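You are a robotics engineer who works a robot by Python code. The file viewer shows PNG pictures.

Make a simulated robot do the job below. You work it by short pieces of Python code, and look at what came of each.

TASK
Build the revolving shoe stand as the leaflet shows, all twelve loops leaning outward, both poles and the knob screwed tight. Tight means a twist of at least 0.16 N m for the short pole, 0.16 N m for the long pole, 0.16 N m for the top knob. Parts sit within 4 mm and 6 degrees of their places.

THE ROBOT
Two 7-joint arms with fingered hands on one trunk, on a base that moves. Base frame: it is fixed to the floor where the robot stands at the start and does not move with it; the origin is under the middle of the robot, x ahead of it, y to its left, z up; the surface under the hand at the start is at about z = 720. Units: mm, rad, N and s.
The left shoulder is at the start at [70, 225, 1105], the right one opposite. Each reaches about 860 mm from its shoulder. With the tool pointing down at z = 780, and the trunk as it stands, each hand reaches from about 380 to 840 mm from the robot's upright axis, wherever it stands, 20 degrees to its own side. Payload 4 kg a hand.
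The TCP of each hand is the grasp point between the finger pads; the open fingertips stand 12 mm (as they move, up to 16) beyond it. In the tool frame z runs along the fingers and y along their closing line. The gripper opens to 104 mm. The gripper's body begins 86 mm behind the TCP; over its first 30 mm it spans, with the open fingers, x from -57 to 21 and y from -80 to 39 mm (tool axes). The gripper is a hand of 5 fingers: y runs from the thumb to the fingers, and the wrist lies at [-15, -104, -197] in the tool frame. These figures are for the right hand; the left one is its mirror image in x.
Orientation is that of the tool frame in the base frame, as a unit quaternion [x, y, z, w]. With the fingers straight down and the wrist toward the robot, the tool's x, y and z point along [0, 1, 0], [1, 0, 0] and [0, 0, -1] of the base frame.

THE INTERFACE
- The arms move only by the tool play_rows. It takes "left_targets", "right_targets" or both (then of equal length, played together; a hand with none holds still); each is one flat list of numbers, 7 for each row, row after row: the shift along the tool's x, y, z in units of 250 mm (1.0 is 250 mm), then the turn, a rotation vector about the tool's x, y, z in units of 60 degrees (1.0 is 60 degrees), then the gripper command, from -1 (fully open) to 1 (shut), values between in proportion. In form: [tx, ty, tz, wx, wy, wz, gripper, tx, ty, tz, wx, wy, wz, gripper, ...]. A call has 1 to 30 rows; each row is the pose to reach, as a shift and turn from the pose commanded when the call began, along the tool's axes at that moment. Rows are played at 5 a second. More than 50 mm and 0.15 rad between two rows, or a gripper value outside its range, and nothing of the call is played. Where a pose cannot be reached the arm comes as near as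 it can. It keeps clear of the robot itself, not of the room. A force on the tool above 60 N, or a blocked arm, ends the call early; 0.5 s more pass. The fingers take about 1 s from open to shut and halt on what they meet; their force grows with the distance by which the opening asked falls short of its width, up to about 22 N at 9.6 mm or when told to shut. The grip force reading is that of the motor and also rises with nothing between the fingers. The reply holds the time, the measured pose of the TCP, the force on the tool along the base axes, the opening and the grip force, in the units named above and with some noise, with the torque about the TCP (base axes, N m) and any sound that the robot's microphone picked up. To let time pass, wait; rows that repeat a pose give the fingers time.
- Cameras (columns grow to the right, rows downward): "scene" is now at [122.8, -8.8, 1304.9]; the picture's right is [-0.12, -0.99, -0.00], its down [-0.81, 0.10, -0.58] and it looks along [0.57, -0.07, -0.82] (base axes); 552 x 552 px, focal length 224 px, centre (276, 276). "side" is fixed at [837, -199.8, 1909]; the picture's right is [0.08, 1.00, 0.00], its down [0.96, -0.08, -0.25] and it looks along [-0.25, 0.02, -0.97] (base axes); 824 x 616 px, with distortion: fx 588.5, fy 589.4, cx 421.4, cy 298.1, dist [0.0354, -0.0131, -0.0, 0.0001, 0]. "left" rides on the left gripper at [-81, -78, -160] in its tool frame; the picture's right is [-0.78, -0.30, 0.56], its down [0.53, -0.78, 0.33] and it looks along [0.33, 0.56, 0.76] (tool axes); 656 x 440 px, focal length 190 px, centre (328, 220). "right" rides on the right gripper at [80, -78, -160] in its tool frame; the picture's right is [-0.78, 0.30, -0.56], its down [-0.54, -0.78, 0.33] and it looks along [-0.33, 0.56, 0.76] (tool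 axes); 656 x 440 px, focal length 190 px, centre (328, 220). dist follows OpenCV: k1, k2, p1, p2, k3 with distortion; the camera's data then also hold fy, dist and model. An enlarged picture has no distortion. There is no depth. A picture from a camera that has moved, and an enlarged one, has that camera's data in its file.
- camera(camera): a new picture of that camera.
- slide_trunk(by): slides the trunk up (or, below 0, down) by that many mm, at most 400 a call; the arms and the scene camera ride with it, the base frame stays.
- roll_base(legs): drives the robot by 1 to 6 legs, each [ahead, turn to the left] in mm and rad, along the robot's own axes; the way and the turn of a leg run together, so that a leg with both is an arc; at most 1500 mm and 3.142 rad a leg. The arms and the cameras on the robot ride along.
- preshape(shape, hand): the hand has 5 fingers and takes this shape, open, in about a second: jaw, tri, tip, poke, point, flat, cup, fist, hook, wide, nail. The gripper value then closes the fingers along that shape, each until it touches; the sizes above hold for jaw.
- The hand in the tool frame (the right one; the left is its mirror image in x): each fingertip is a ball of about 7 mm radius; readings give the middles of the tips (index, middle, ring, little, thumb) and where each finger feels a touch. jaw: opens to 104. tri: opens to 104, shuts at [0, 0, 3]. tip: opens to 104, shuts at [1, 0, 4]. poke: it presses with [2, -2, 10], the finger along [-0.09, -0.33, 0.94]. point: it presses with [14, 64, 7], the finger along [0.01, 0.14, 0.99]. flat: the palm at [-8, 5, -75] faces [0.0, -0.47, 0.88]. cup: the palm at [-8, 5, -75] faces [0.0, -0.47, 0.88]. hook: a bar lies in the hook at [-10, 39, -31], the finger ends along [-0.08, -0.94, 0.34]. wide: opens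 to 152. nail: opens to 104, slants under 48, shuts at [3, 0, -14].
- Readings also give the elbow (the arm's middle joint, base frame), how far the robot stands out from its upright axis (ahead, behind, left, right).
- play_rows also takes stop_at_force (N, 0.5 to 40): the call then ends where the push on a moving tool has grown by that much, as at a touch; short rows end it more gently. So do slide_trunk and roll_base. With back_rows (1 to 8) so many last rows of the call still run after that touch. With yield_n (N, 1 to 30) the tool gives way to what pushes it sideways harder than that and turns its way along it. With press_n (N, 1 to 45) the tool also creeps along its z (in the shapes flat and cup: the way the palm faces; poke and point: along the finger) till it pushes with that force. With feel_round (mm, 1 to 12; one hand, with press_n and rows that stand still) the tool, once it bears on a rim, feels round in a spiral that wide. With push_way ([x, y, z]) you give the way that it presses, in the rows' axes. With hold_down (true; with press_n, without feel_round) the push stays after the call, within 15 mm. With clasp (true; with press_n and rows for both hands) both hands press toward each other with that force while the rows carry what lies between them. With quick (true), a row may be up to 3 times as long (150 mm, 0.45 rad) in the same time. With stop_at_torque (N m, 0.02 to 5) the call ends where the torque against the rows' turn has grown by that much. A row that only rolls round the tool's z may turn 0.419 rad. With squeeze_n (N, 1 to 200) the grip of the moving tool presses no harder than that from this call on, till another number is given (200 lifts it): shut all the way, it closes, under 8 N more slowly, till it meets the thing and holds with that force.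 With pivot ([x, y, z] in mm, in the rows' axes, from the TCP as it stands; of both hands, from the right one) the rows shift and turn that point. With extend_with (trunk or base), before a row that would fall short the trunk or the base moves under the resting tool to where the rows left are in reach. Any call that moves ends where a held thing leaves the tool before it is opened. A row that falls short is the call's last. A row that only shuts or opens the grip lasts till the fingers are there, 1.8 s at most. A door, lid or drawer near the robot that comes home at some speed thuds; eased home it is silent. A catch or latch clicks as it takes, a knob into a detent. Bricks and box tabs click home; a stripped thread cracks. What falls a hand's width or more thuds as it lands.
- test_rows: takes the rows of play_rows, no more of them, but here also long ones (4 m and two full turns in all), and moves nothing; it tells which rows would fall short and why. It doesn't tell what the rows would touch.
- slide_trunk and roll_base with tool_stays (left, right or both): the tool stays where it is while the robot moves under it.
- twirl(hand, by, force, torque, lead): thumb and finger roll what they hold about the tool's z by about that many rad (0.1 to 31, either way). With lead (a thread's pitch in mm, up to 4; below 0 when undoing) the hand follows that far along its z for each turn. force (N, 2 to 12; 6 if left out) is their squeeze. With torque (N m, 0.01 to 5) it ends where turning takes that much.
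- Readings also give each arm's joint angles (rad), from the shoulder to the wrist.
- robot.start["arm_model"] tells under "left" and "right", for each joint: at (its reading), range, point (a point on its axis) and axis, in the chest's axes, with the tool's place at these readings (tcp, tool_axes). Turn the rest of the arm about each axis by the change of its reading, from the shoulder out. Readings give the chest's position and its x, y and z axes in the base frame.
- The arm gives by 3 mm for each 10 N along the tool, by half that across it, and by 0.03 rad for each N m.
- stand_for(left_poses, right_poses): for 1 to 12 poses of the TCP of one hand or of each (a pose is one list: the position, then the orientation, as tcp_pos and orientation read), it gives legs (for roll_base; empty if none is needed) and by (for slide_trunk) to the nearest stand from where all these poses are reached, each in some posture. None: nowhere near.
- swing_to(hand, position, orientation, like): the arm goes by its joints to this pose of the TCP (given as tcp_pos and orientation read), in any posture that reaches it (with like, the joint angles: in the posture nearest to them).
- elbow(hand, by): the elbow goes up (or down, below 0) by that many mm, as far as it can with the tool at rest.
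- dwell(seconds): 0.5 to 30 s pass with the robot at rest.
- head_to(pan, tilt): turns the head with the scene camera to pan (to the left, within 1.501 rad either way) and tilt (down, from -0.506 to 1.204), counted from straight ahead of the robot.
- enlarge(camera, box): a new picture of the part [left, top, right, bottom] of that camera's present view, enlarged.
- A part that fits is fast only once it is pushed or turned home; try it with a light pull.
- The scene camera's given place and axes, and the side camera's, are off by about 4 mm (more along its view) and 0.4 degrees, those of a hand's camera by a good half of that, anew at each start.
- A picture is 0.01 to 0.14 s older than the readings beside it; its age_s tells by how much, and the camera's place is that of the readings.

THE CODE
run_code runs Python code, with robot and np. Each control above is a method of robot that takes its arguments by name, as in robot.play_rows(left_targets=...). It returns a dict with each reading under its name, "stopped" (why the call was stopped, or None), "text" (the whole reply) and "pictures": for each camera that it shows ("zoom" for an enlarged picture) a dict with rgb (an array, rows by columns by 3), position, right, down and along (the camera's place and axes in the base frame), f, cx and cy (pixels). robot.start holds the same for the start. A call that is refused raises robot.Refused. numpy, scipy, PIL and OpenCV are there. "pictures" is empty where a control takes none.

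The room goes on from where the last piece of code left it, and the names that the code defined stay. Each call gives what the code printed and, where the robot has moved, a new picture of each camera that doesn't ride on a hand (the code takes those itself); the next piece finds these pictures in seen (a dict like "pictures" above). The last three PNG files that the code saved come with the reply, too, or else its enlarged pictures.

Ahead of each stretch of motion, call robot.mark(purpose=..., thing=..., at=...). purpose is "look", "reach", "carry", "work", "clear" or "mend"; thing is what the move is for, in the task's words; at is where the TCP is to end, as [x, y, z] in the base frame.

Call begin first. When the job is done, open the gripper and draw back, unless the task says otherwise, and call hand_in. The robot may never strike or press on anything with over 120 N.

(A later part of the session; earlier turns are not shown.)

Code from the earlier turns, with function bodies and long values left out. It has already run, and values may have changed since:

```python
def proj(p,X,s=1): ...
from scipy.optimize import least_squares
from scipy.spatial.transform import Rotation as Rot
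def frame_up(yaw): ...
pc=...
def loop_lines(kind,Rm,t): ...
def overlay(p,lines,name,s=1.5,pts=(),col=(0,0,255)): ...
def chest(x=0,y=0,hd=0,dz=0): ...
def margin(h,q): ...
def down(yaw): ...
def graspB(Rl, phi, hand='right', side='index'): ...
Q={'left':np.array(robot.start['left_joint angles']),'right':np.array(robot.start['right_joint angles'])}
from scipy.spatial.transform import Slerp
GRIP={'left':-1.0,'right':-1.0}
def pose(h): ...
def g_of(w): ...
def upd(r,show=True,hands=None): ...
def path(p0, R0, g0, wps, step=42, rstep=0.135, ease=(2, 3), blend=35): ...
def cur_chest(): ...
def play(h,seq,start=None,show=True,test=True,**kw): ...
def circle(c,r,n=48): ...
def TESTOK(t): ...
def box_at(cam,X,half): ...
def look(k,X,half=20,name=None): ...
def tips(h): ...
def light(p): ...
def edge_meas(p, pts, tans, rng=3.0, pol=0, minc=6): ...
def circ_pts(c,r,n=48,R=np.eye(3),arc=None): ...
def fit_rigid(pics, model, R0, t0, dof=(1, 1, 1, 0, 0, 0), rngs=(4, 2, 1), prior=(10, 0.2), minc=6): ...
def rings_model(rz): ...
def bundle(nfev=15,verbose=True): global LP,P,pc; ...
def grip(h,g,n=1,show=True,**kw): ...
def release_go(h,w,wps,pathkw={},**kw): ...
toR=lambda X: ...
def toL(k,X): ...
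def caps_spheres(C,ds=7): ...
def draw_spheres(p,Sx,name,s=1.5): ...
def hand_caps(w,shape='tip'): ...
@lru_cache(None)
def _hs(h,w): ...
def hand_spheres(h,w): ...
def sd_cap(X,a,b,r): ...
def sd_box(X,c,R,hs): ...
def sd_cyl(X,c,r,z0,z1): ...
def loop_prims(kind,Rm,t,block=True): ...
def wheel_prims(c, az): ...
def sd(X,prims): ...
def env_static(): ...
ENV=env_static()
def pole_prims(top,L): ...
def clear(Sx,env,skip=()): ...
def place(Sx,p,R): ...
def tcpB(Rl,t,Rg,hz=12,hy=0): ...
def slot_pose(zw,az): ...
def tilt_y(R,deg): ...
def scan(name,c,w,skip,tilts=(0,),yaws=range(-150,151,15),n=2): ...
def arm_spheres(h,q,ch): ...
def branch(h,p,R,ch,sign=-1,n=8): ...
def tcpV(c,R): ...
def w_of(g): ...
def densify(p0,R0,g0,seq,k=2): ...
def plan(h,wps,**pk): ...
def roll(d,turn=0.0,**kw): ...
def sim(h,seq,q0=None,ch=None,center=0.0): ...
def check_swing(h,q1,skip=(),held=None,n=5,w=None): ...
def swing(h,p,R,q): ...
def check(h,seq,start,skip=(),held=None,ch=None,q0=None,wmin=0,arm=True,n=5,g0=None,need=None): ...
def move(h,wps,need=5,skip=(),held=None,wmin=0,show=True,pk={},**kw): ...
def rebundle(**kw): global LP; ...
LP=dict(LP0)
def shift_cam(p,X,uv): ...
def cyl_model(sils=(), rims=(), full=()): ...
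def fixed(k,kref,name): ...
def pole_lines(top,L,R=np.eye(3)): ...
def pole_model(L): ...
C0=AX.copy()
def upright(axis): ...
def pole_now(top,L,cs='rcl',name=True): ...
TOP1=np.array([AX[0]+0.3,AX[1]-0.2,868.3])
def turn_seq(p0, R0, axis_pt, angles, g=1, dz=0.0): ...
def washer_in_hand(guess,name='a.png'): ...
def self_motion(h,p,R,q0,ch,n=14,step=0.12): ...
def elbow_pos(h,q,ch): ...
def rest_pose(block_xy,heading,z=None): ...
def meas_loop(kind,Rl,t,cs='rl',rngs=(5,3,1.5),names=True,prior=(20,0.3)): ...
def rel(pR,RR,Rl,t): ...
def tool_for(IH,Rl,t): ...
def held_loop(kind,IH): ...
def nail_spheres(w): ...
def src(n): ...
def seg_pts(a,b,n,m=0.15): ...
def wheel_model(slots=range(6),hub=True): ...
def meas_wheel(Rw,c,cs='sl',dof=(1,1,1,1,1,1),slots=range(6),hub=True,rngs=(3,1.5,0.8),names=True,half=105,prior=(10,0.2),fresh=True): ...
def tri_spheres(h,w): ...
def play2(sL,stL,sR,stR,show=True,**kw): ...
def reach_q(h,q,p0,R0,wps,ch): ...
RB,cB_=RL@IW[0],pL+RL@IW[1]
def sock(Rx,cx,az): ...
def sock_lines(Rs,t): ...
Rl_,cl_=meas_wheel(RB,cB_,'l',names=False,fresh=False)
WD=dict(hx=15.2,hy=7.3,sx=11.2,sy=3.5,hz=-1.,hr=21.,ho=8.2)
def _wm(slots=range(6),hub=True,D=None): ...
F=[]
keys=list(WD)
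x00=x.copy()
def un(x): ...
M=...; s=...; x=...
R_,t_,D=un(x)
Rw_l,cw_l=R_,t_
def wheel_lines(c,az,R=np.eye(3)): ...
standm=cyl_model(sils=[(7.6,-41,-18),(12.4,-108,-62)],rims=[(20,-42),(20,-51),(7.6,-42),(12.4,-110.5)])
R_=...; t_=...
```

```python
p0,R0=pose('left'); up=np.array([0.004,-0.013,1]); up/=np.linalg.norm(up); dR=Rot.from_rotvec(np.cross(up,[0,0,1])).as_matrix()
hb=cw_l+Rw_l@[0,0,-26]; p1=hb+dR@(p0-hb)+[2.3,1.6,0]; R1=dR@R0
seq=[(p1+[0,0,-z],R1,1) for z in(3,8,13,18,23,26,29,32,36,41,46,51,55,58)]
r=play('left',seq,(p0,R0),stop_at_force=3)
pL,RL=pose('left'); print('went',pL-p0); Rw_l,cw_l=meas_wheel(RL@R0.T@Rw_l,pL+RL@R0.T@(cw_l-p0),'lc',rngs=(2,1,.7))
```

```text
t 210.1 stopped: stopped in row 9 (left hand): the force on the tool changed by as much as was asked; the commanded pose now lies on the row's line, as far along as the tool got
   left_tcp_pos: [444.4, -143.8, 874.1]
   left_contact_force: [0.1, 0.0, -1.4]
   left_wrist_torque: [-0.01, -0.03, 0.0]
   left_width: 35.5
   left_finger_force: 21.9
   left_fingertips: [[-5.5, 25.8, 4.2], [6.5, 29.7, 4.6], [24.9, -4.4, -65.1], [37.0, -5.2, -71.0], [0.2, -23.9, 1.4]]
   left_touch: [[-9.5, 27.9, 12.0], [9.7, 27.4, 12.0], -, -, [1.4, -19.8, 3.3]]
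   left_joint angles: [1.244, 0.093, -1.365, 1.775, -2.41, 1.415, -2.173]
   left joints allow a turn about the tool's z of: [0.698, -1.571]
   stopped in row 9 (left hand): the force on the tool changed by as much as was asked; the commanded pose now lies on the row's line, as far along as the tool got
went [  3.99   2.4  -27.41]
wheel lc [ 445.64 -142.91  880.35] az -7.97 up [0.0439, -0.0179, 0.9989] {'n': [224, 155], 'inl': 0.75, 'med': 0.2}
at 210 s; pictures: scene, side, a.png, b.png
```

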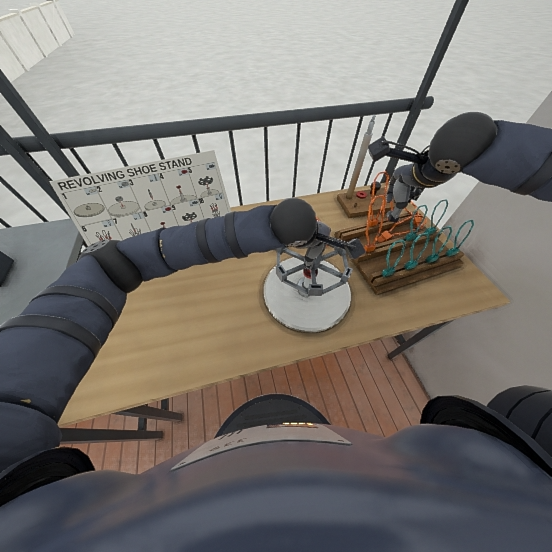

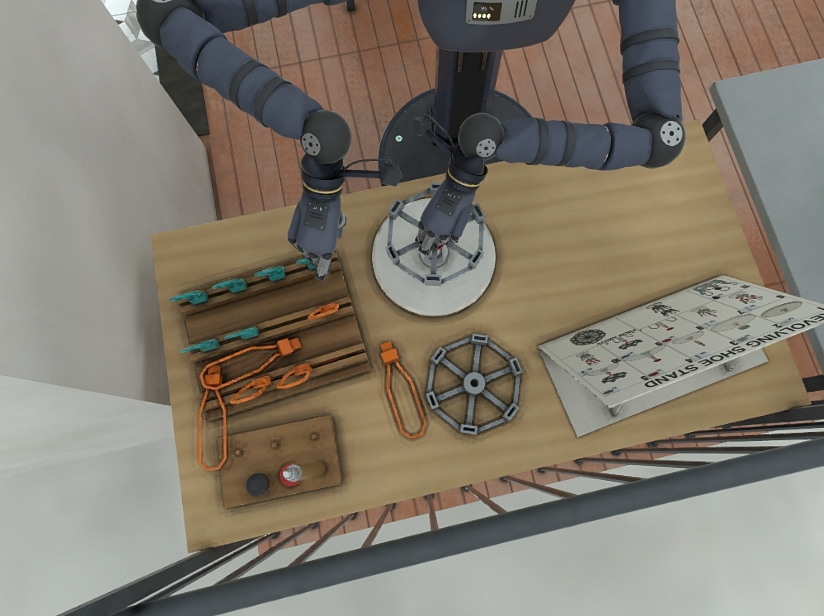

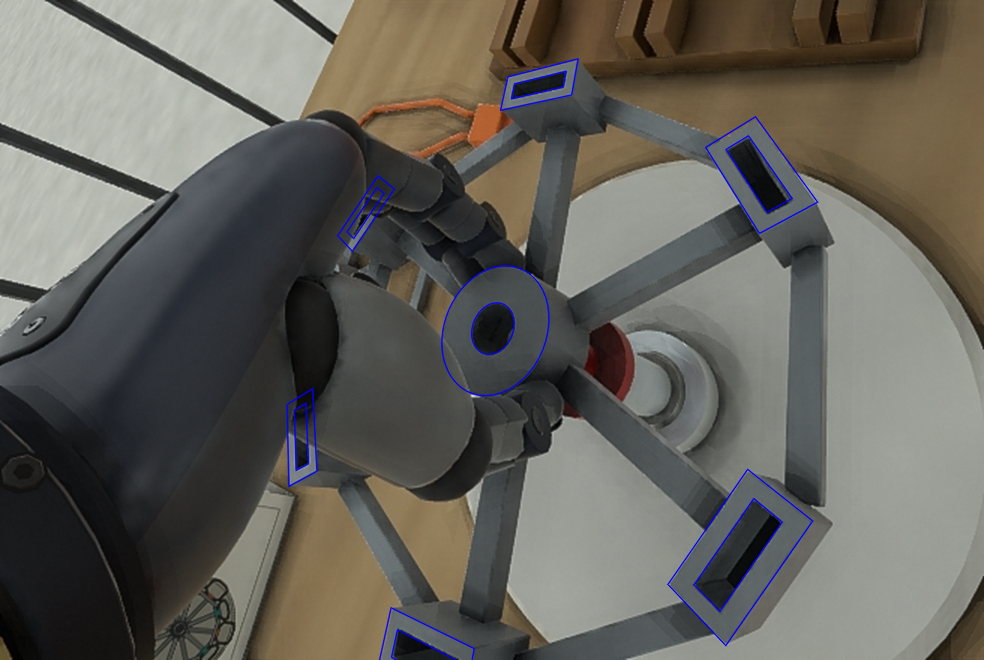

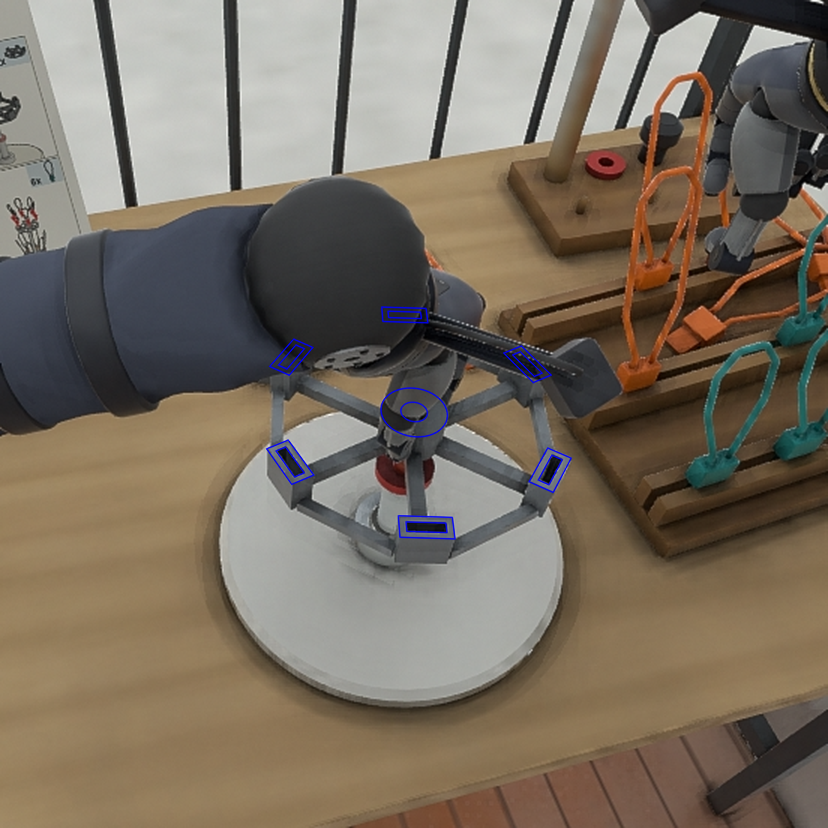

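```python
standm2=cyl_model(sils=[(12.4,-108,-62)],rims=[(20,-42),(20,-51),(7.6,-42),(12.4,-110.5)])
for c in 'lcr':
    look(c+'_p',[TOP1-[0,0,60]],45,{'l':'a.png','c':'b.png','r':'c.png'}[c])
    if c!='r':
        R_,t_,info=fit_rigid([pc[c+'_p']],standm2,np.eye(3),TOP1+[0,0,1.5],dof=(1,1,0,0,0,0),rngs=(3,1.5,.8)); print(c,t_,info)
        Rx,cx=meas_wheel(Rw_l,cw_l,c,names=False,rngs=(2,1,.7)); print('   hub bottom',cx+Rx@[0,0,-26])
look('r_p',[TOP1+[0,0,5]],22,'c.png');
```

```text
l [ 441.64 -142.94  869.8 ] {'n': [75], 'inl': 0.67, 'med': 0.16}
wheel l [ 445.8  -142.76  879.89] az -8.12 up [0.0358, -0.0148, 0.9992] {'n': [218], 'inl': 0.95, 'med': 0.09}
   hub bottom [ 444.87 -142.38  853.91]
c [ 442.57 -143.64  869.8 ] {'n': [65], 'inl': 0.91, 'med': 0.14}
wheel c [ 445.92 -143.21  880.61] az -7.98 up [0.0385, -0.0142, 0.9992] {'n': [157], 'inl': 0.75, 'med': 0.2}
   hub bottom [ 444.92 -142.84  854.63]
at 210 s; pictures: a.png, b.png, c.png
```

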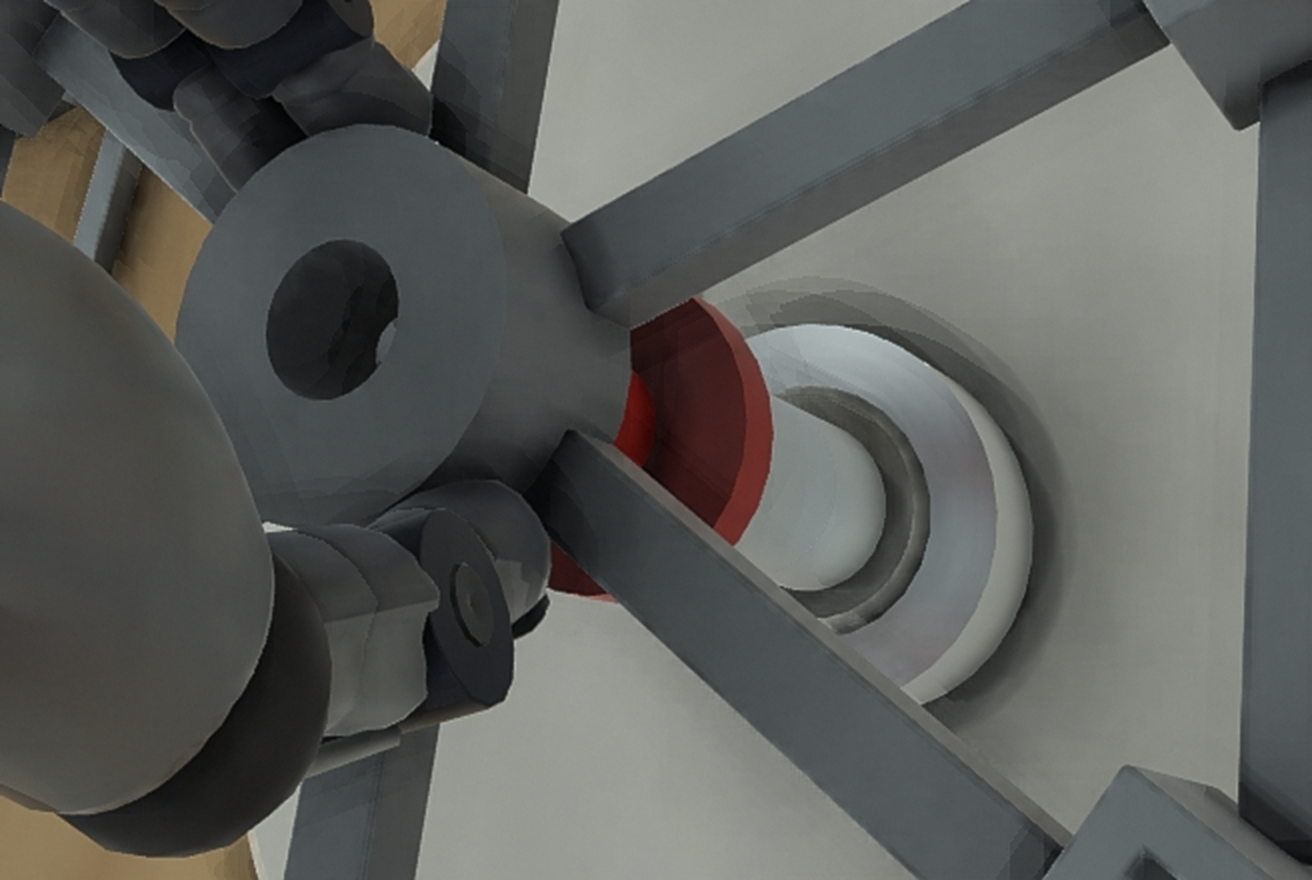

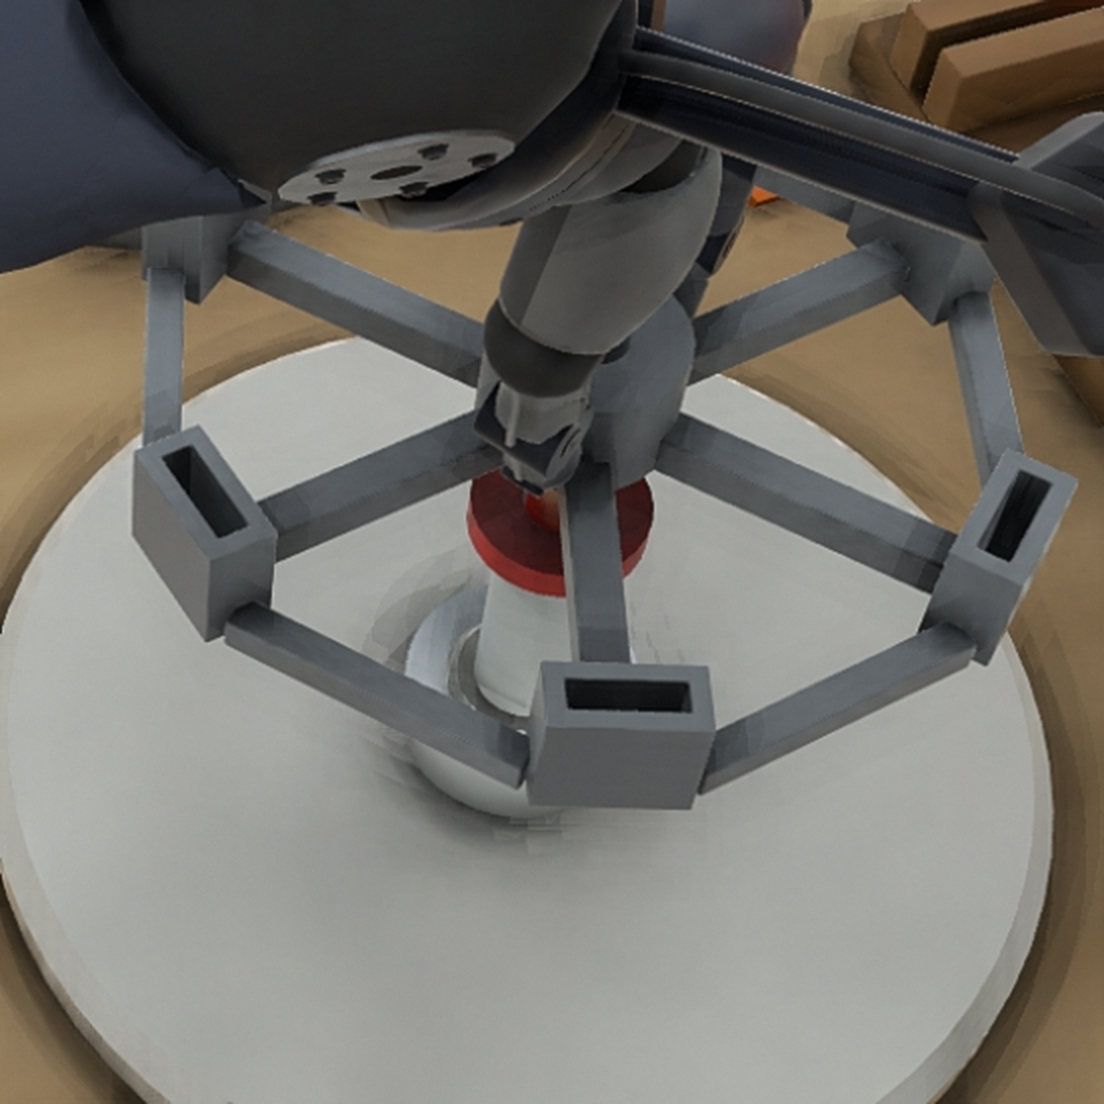

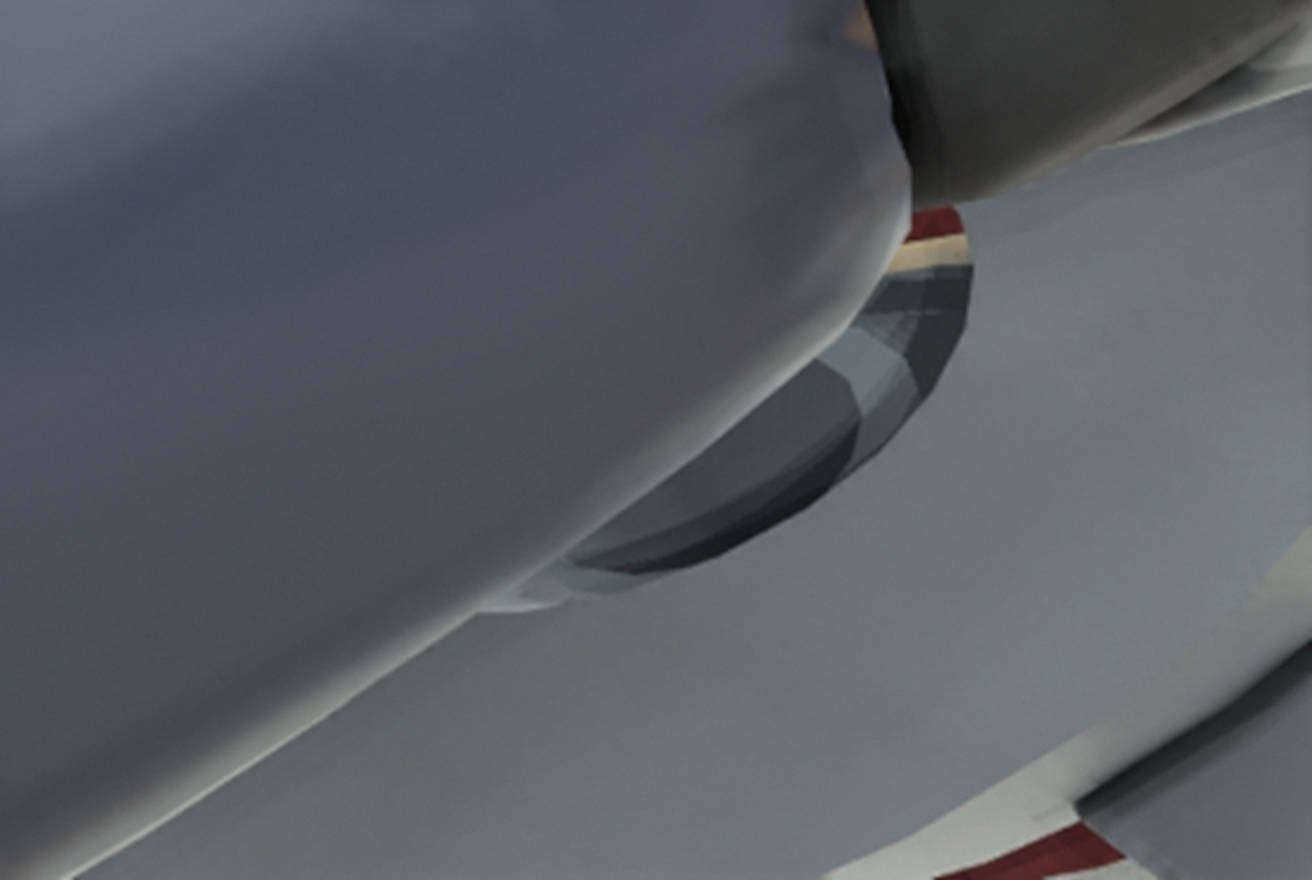

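```python
p0,R0=pose('left'); up=np.array([0.034,-0.012,1]); up/=np.linalg.norm(up); dR=Rot.from_rotvec(np.cross(up,[0,0,1])).as_matrix()
hb=np.array([444.9,-142.5,854.]); p1=hb+dR@(p0-hb)+[-2.6,-0.7,0]; R1=dR@R0
seq=[(p1+[0,0,-z],R1,1) for z in(0,1,3,6,10,15,20,24,27,30)]
r=play('left',seq,(p0,R0),stop_at_force=4)
pL,RL=pose('left'); print('went',pL-p0,'asked',p1-p0); Rw_l,cw_l=meas_wheel(RL@R0.T@Rw_l,pL+RL@R0.T@(cw_l-p0),'lc',rngs=(2,1,.7)); print('   hub bottom',cw_l+Rw_l@[0,0,-26])
```

```text
t 212.8 stopped: stopped in row 10 (left hand): the force on the tool changed by as much as was asked; the commanded pose now lies on the row's line, as far along as the tool got
   left_tcp_pos: [440.8, -143.5, 848.0]
   left_contact_force: [-0.1, -0.4, -0.3]
   left_wrist_torque: [-0.02, -0.02, -0.01]
   left_width: 35.3
   left_finger_force: 22.2
   left_fingertips: [[-5.5, 25.8, 4.2], [6.5, 27.2, 3.7], [24.9, -4.4, -65.1], [37.0, -5.2, -71.0], [0.2, -23.9, 1.4]]
   left_touch: [[-9.3, 27.0, 11.7], [9.6, 26.5, 11.9], -, -, [1.1, -20.6, 3.4]]
   left_joint angles: [1.203, 0.108, -1.422, 1.796, -2.501, 1.365, -2.133]
   left joints allow a turn about the tool's z of: [0.698, -1.571]
   stopped in row 10 (left hand): the force on the tool changed by as much as was asked; the commanded pose now lies on the row's line, as far along as the tool got
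went [ -3.58  -1.56 -25.91] asked [-3.25 -0.47 -0.07]
wheel lc [ 441.72 -144.32  854.27] az -7.25 up [0.005, -0.0034, 1.0] {'n': [211, 171], 'inl': 0.82, 'med': 0.18}
   hub bottom [ 441.59 -144.23  828.27]
at 213 s; pictures: scene, side, a.png, b.png
```

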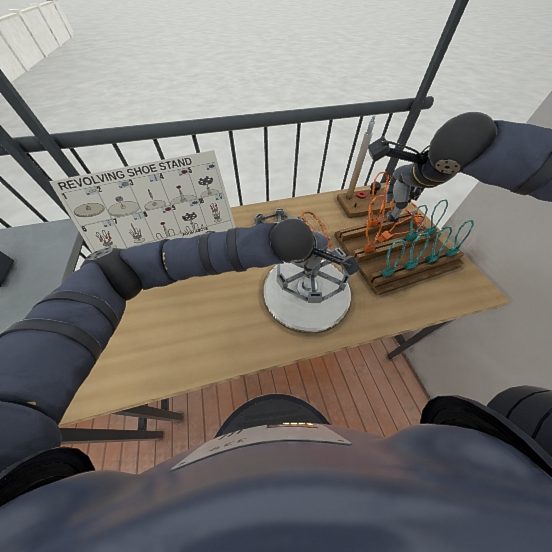

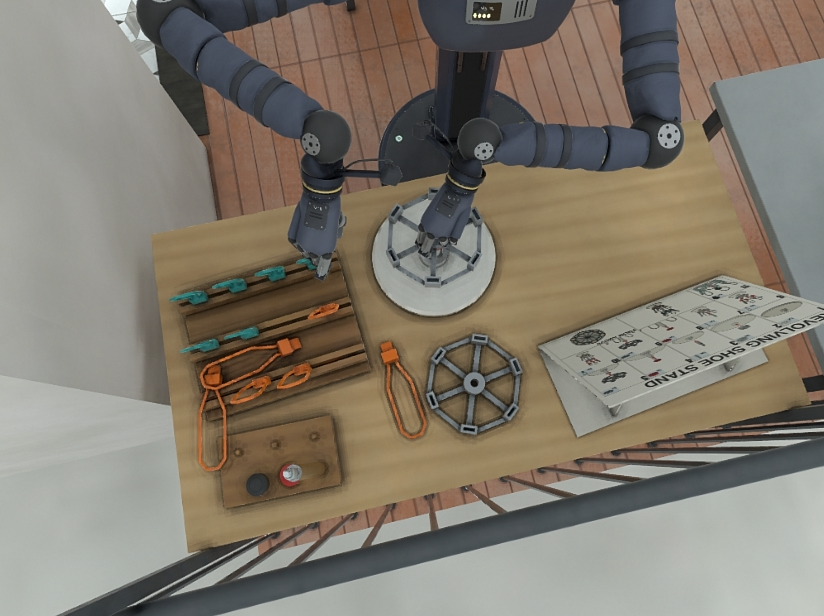

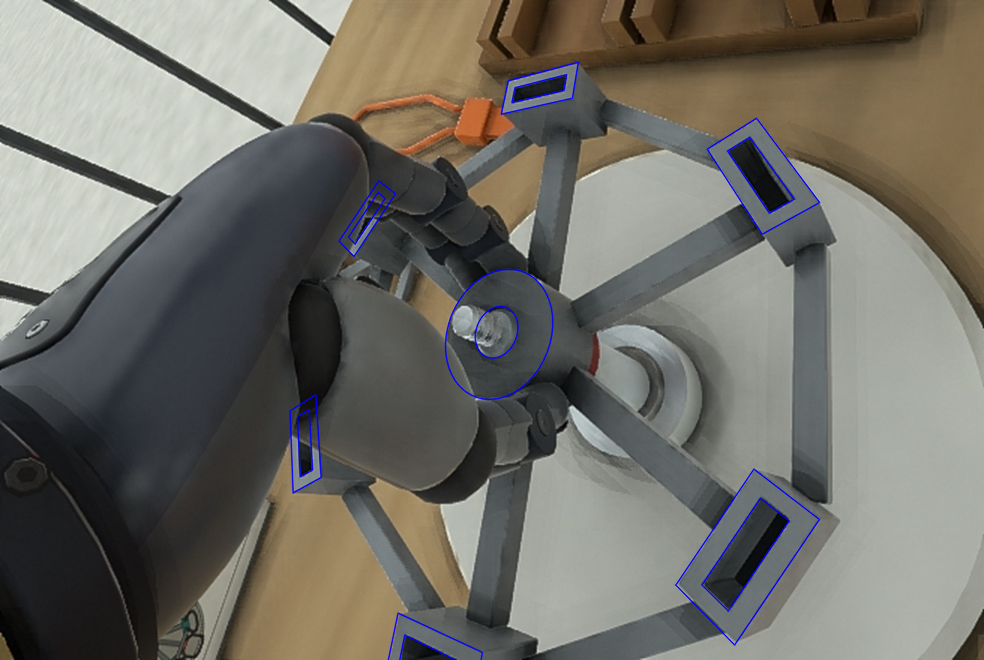

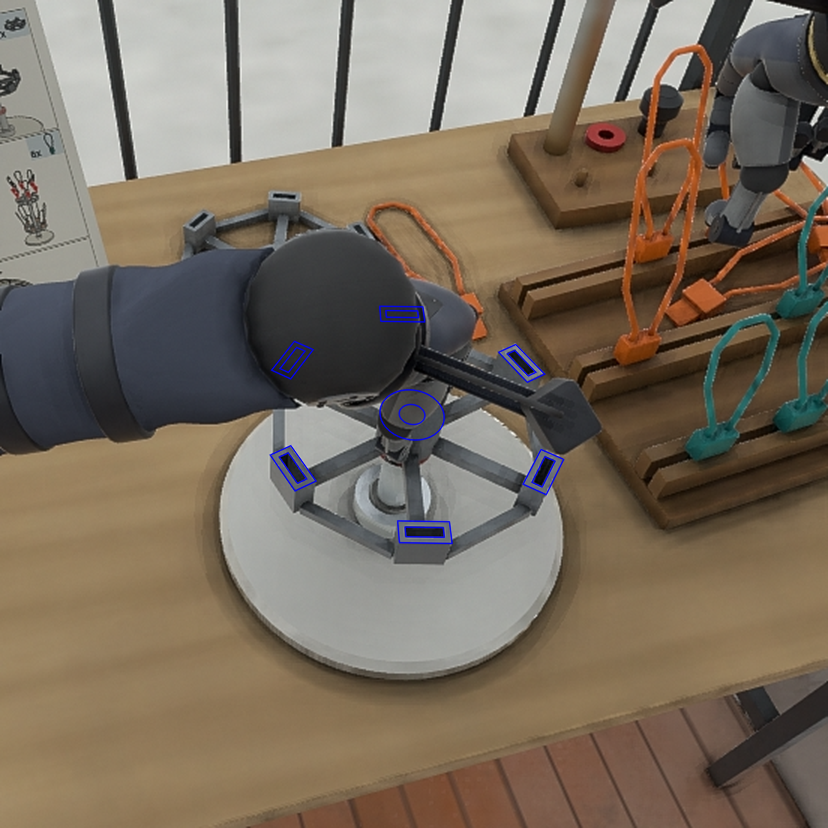

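```python
ZW1=854.; WAZ=52.7
ENV['wheel1']=wheel_prims(C0+[0,0,ZW1],WAZ)
k,Rl,t=LP['L1']
pR0,RR0=pose('right')
for phi in(20,25,30,35,45):
  for xs in(110,135):
    Rg_=graspB(Rl,phi); pg_=tcpB(Rl,t,Rg_); dx=np.array([xs+26,0,0])
    ph=pg_-Rg_[:,2]*60+[0,0,170]
    s1=path(pR0,RR0,-1,[(ph-dx,Rg_,g_of(46))]); qs,es=sim('right',s1)
    s2=path(ph,Rg_,g_of(46),[(pg_-Rg_[:,2]*50,None,None),(pg_,None,None)])
    print(phi,xs,end=' '); check('right',s2,(ph,Rg_),ch=chest(xs),q0=qs[-1],g0=g_of(46))
```

```text
20 110 9 rows; ik err 75.6 margin 0.02 j 3 | ['hand-wheelA:-8.5@8', 'hand-table:1.0@8', 'hand-rack:3.7@8', 'hand-L1:7.0@7', 'arm-wheel1:40.6@8'] q [ 1.33 -0.07 -2.51  0.38  1.77 -1.93  1.38]
20 135 9 rows; ik err 66.3 margin 0.02 j 4 | ['hand-wheelA:-8.5@8', 'hand-table:1.0@8', 'hand-rack:3.7@8', 'hand-L1:7.0@7', 'arm-wheel1:34.4@8'] q [ 1.18 -0.17 -2.55  0.05  1.72 -1.98  1.2 ]
25 110 9 rows; ik err 51.7 margin 0.02 j 3 | ['hand-table:1.0@8', 'hand-rack:3.4@8', 'hand-L1:7.0@7', 'hand-wheelA:7.0@8', 'arm-wheel1:45.5@8'] q [ 1.24 -0.14 -2.5   0.13  1.71 -1.91  1.28]
25 135 9 rows; ik err 33.8 margin 0.02 j 3 | ['hand-table:1.0@8', 'hand-rack:3.4@8', 'hand-L1:7.0@7', 'hand-wheelA:7.0@8', 'hand-rail:47.7@0'] q [ 1.44  0.   -2.53  0.67  1.85 -1.83  1.58]
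30 110 9 rows; ik err 17.4 margin 0.02 j 3 | ['hand-table:1.0@8', 'hand-rack:3.2@8', 'hand-L1:7.0@7', 'hand-wheelA:23.0@8', 'hand-rail:51.0@0'] q [ 1.43 -0.01 -2.53  0.59  1.84 -1.79  1.57]
30 135 9 rows; ik err 0.0 margin 0.02 j 3 | ['hand-table:1.0@8', 'hand-rack:3.2@8', 'hand-L1:7.0@7', 'hand-wheelA:23.0@8', 'hand-rail:51.0@0'] q [ 1.51  0.05 -2.53  0.83  1.86 -1.75  1.71]
35 110 9 rows; ik err 0.0 margin 0.02 j 6 | ['hand-table:1.0@8', 'hand-rack:3.1@8', 'hand-L1:7.0@7', 'hand-wheelA:31.9@7', 'hand-rail:60.4@0'] q [ 1.32  0.18 -1.9   0.78  1.24 -1.95  1.7 ]
35 135 9 rows; ik err 0.0 margin 0.04 j 6 | ['hand-table:1.0@8', 'hand-rack:3.1@8', 'hand-L1:7.0@7', 'hand-wheelA:31.9@7', 'hand-rail:60.4@0'] q [ 1.4   0.24 -2.04  0.97  1.4  -1.91  1.84]
45 110 9 rows; ik err 0.0 margin 0.02 j 6 | ['hand-table:1.0@8', 'hand-rack:3.0@8', 'hand-L1:7.0@7', 'hand-wheelA:33.9@7', 'arm-O1:52.7@8'] q [ 1.28  0.34 -1.7   1.06  1.07 -1.96  1.89]
45 135 9 rows; ik err 0.0 margin 0.03 j 6 | ['hand-table:1.0@8', 'hand-rack:3.0@8', 'hand-L1:7.0@7', 'hand-wheelA:33.9@7', 'arm-O1:44.6@8'] q [ 1.32  0.39 -1.79  1.21  1.17 -1.95  2.  ]
at 213 s; pictures: none, as the robot has not moved
```

```python
print([ (j['range']) for j in robot.start['arm_model']['right']['joints']] if 'joints' in robot.start['arm_model']['right'] else robot.start['arm_model']['right'])
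for phi in(35,45):
  for xs,dz in((135,0),(110,-100),(135,-100),(80,-150),(160,0)):
    Rg_=graspB(Rl,phi); pg_=tcpB(Rl,t,Rg_); dx=np.array([xs+26,0,dz])
    ph=pg_-Rg_[:,2]*50+[0,0,120]; Rh=Slerp([0,1],Rot.from_matrix([down(-40),Rg_]))(0.6).as_matrix()
    s1=path(pR0,RR0,-1,[(ph-dx,Rh,g_of(46))]); qs1,es=sim('right',s1)
    s2=path(ph,Rh,g_of(46),[(pg_-Rg_[:,2]*50,Rg_,None),(pg_,None,None)]); qs,es=sim('right',s2,qs1[-1],chest(xs,0,0,dz))
    print(phi,xs,dz,'m1',round(min(margin('right',q).min() for q in qs1),2),[round(float(margin('right',q).min()),2) for q in qs],es.max().round(1),qs[-1])
```

```text
{'at': [0.77597, 2.19056, -0.74857, 2.08567, 1.96, -0.82467, 0.07662], 'range': [[-1.15192, 2.96706], [-0.40143, 2.56563], [-2.56563, 2.56563], [0.03491, 2.51327], [-2.86234, 2.86234], [-2.00713, 2.00713], [-3.00197, 3.00197]], 'point': [[69.8, -154.8, 0.1], [69.8, -224.8, 0.1], [29.6, -305.4, 41.2], [-46.2, -501.3, 139.3], [54.2, -513.7, 137.6], [263.6, -501.7, 116.2], [296.7, -501.7, 72.3]], 'axis': [[0.0, -1.0, 0.0002], [-0.7136, -0.0001, -0.7005], [-0.4069, -0.8139, 0.4147], [0.0679, 0.4257, 0.9023], [0.9932, 0.0568, -0.1015], [0.0617, -0.9971, 0.0452], [0.6017, 0.001, -0.7987]], 'slides': [False, False, False, False, False, False, False], 'tcp': [368.0, -486.5, -81.0], 'tool_axes': [[-0.0006, 1.0, 0.0008], [1.0, 0.0006, -0.0001], [-0.0001, 0.0008, -1.0]]}
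35 135 0 m1 0.11 [0.1, 0.09, 0.07, 0.06, 0.08, 0.09, 0.1] 0.0 [ 1.4   0.24 -2.04  0.97  1.41 -1.91  1.84]
35 110 -100 m1 0.05 [0.05, 0.05, 0.05, 0.04, 0.04, 0.05, 0.05] 0.0 [ 1.64  0.22 -2.17  1.01  1.6  -1.96  1.76]
35 135 -100 m1 0.03 [0.02, 0.02, 0.02, 0.02, 0.02, 0.02, 0.02] 0.0 [ 1.66  0.29 -2.13  1.17  1.59 -1.98  1.86]
35 80 -150 m1 0.03 [0.03, 0.03, 0.02, 0.02, 0.02, 0.02, 0.02] 0.0 [ 1.72  0.14 -2.25  0.83  1.66 -1.98  1.6 ]
35 160 0 m1 0.08 [0.08, 0.07, 0.05, 0.05, 0.05, 0.05, 0.05] 0.0 [ 1.39  0.32 -1.99  1.13  1.38 -1.95  1.93]
45 135 0 m1 0.14 [0.13, 0.13, 0.12, 0.13, 0.15, 0.17, 0.18] 0.0 [ 1.44  0.35 -2.02  1.21  1.36 -1.83  2.04]
45 110 -100 m1 0.05 [0.05, 0.05, 0.05, 0.05, 0.05, 0.05, 0.05] 0.0 [ 1.62  0.37 -1.99  1.22  1.43 -1.96  1.95]
45 135 -100 m1 0.05 [0.05, 0.05, 0.05, 0.05, 0.05, 0.06, 0.06] 0.0 [ 1.65  0.41 -2.01  1.36  1.48 -1.95  2.04]
45 80 -150 m1 0.03 [0.03, 0.03, 0.03, 0.03, 0.03, 0.03, 0.03] 0.0 [ 1.71  0.3  -2.02  1.08  1.48 -1.98  1.81]
45 160 0 m1 0.11 [0.11, 0.11, 0.11, 0.12, 0.14, 0.16, 0.17] 0.0 [ 1.45  0.4  -2.02  1.34  1.37 -1.84  2.13]
at 213 s; pictures: none, as the robot has not moved
```

```python
def check_roll(d,hands=('right','left'),held=None,skip=(),need=8):
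    out=[]
    for h in hands:
        p,R=pose(h); S0=[place(hand_spheres(h,w_of(GRIP[h])),p,R),arm_spheres(h,Q[h],cur_chest())]
        if held is not None and h=='right': S0.append(place(held,p,R))
        S0=np.concatenate(S0); best=min((clear(S0+[d*f,0,0,0],ENV,skip)[0]+(round(f,1),) for f in np.linspace(0,1,11))); out.append((h,best))
    print('roll check',out)
    if min(b[0] for _,b in out)<need: raise RuntimeError('roll too close')
phi=40; Rg_=graspB(Rl,phi); pg_=tcpB(Rl,t,Rg_)
Rh=Slerp([0,1],Rot.from_matrix([down(-40),Rg_]))(0.5).as_matrix(); ph=np.array([690,-250,925.])
pL,RL=pose('left'); g=g_of(62)
sL=[(pL,RL,g)]+path(pL,RL,g,[(pL+[0,0,55],None,None),([410,0,915],None,None),([375,150,885],down(-48),None)]); check('left',sL,(pL,RL),skip=('wheel1','pole1'),g0=g,need=10)
sR,stR=plan('right',[(ph-[161,0,0],Rh,None)]); sR=[(*stR,GRIP['right'])]*6+sR; check('right',sR,stR,need=10)
robot.mark(purpose='clear',thing='wheel',at=[375,150,885])
r=play2(sL,(pL,RL),sR,stR)
robot.mark(purpose='reach',thing='orange loop',at=pg_.tolist())
upd(robot.preshape(shape='tip',hand='right'),False); GRIP['right']=-1
Rw1,cw1=meas_wheel(frame_up(np.radians(WAZ)),C0+[0,0,ZW1],'scl',rngs=(3,1.5,.7))
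```

```text
13 rows; ik err 0.0 margin 0.13 j 4 | ['hand-base:76.6@0', 'hand-table:116.2@0', 'hand-T1:175.3@0', 'hand-O1:179.7@0', 'hand-rack:183.7@0'] q [ 1.12  1.14 -1.17  2.39 -1.95  1.09 -2.73]
15 rows; ik err 0.0 margin 0.15 j 6 | ['hand-O1:49.3@10', 'hand-wheel1:63.9@14', 'hand-T1:88.7@0', 'hand-pole1:108.6@14', 'hand-T2:133.7@0'] q [ 1.83  0.57 -1.9   1.58  1.33 -1.86  1.84]
t 217.1 stopped: None
   left_tcp_pos: [375.9, 148.9, 884.0]
   left_contact_force: [0.1, 0.5, 0.1]
   left_wrist_torque: [0.01, -0.02, 0.01]
   left_width: 61.4
   left_finger_force: 0.1
   left_fingertips: [[-9.7, 37.2, 4.4], [9.2, 38.2, 4.0], [24.7, -7.0, -55.2], [35.9, -7.7, -61.8], [-0.1, -38.4, 3.1]]
   left_joint angles: [1.136, 1.148, -1.194, 2.391, -1.96, 1.075, -2.728]
   right_tcp_pos: [530.9, -247.0, 924.8]
   right_contact_force: [-0.5, 0.2, -0.4]
   right_wrist_torque: [0.02, 0.04, 0.0]
   right_width: 42.0
   right_finger_force: 0.0
   right_fingertips: [[1.0, 28.8, -12.4], [-9.4, -3.7, -47.5], [-25.7, -6.8, -55.3], [-38.0, -8.5, -62.0], [2.3, -30.0, -13.9]]
   right_joint angles: [1.874, 0.548, -1.96, 1.58, 1.374, -1.824, 1.847]
   left joints allow a turn about the tool's z of: [0.175, -0.524]
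   right joints allow a turn about the tool's z of: [1.047, -3.142]
wheel scl [ 442.89 -144.09  854.11] az 52.69 up [-0.002, 0.0007, 1.0] {'n': [161, 264, 267], 'inl': 0.8, 'med': 0.2}
at 221 s; pictures: scene, side, a.png, b.png, c.png
```

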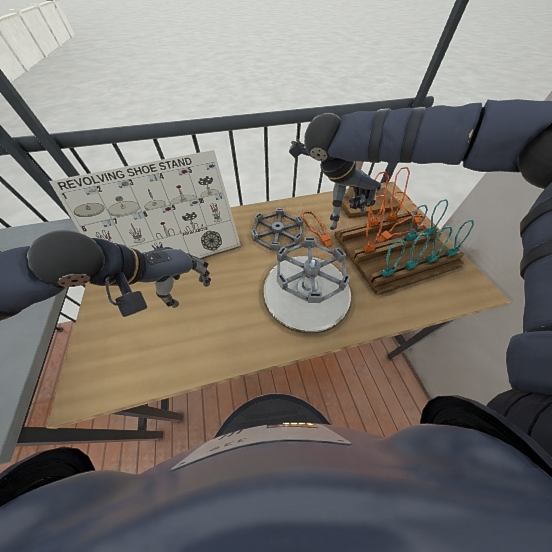

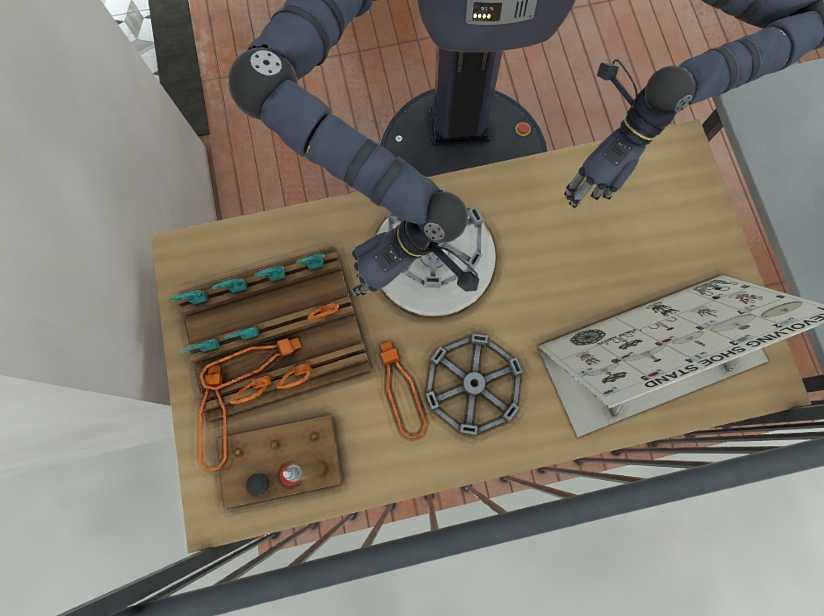

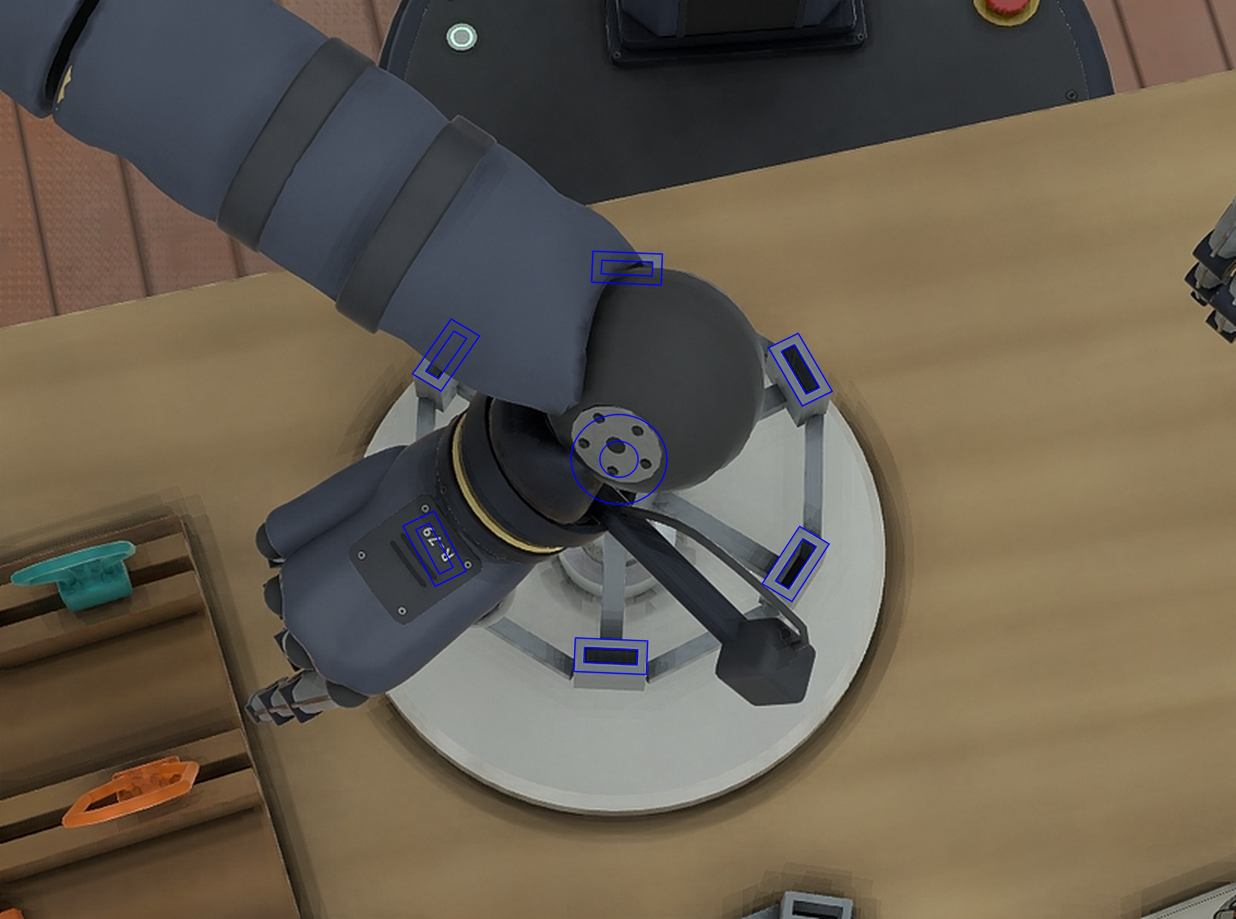

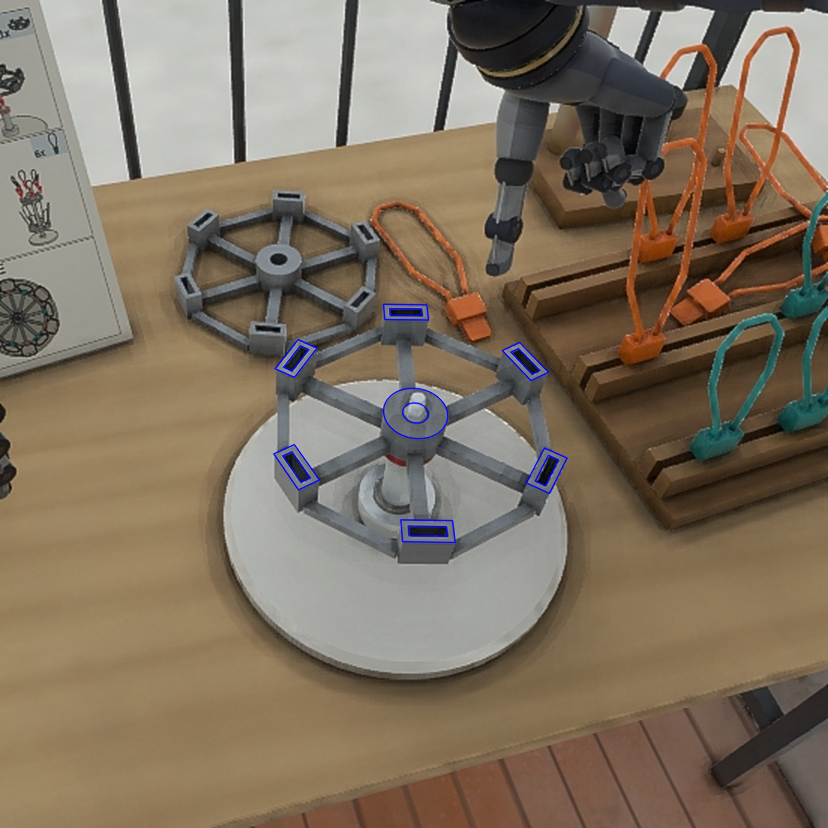

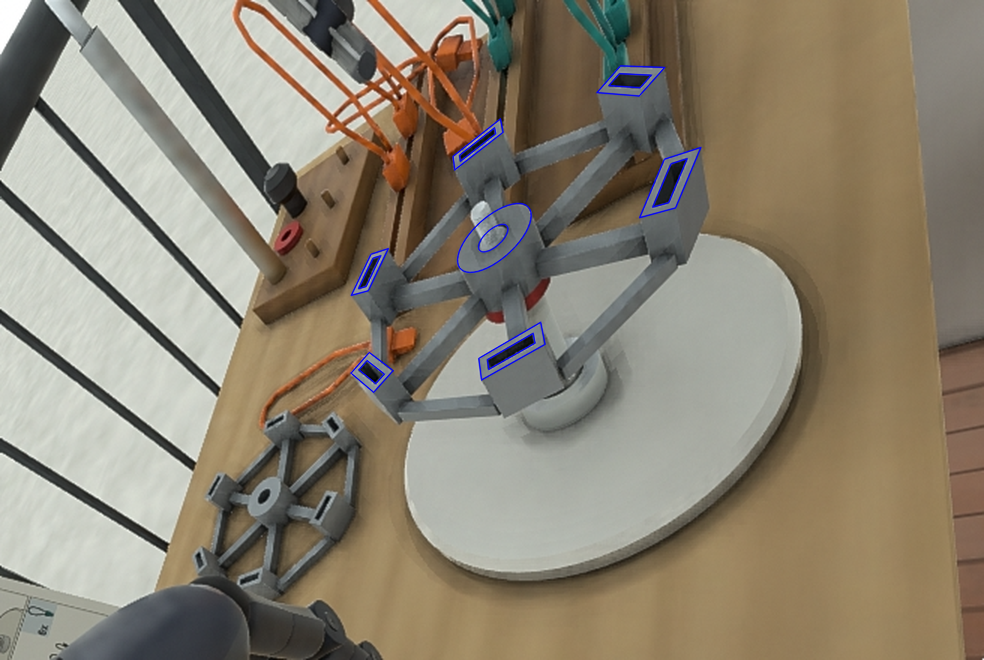

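```python
check_roll(160); roll(160)
k,Rl,t=LP['L1']; Rg_=graspB(Rl,40); pg_=tcpB(Rl,t,Rg_)
r=move('right',[(pg_-Rg_[:,2]*55+[0,0,10],Rg_,g_of(46)),(pg_-Rg_[:,2]*24,None,None)],need=5)
R2,t2=meas_loop(k,Rl,t,'r')
X=[t2+R2@[0,0,5]]; look('r_b',X,36); overlay(pc['r_b'],loop_lines(k,R2,t2),'b.png',2)
```

```text
roll check [('right', (23.8, 'O1', np.float64(0.2))), ('left', (119.6, 'leaflet', np.float64(1.0)))]
rolled None [133.3, 0.8, 0.0] [134.7, -0.0, 1106.5]
8 rows; ik err 0.0 margin 0.11 j 6 | ['hand-L1:11.3@7', 'hand-rack:16.8@7', 'hand-table:20.7@7', 'hand-wheelA:34.3@7', 'hand-O2:80.9@0'] q [ 1.48  0.27 -2.08  1.05  1.45 -1.86  1.91]
t 230.1 stopped: None
   right_tcp_pos: [666.1, -244.3, 749.3]
   right_contact_force: [0.3, 0.0, 0.6]
   right_wrist_torque: [-0.02, 0.02, 0.0]
   right_width: 46.0
   right_finger_force: 0.0
   right_fingertips: [[1.0, 30.9, 3.5], [-9.4, -3.7, -47.5], [-25.7, -6.8, -55.3], [-35.3, -7.4, -62.2], [-0.3, -30.9, 2.4]]
   right_joint angles: [1.471, 0.257, -2.077, 1.031, 1.443, -1.866, 1.895]
   right joints allow a turn about the tool's z of: [0.524, -2.967]
loop r [ 639.78 -254.07  725.47] moved [-0.73 -0.73  1.41] turned [-0.09 -0.2   0.02] [62] 0.11 [0.34, 0.38, 0.21, 0.43, 0.24, 0.61]
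at 230 s; pictures: scene, side, a.png, b.png
```

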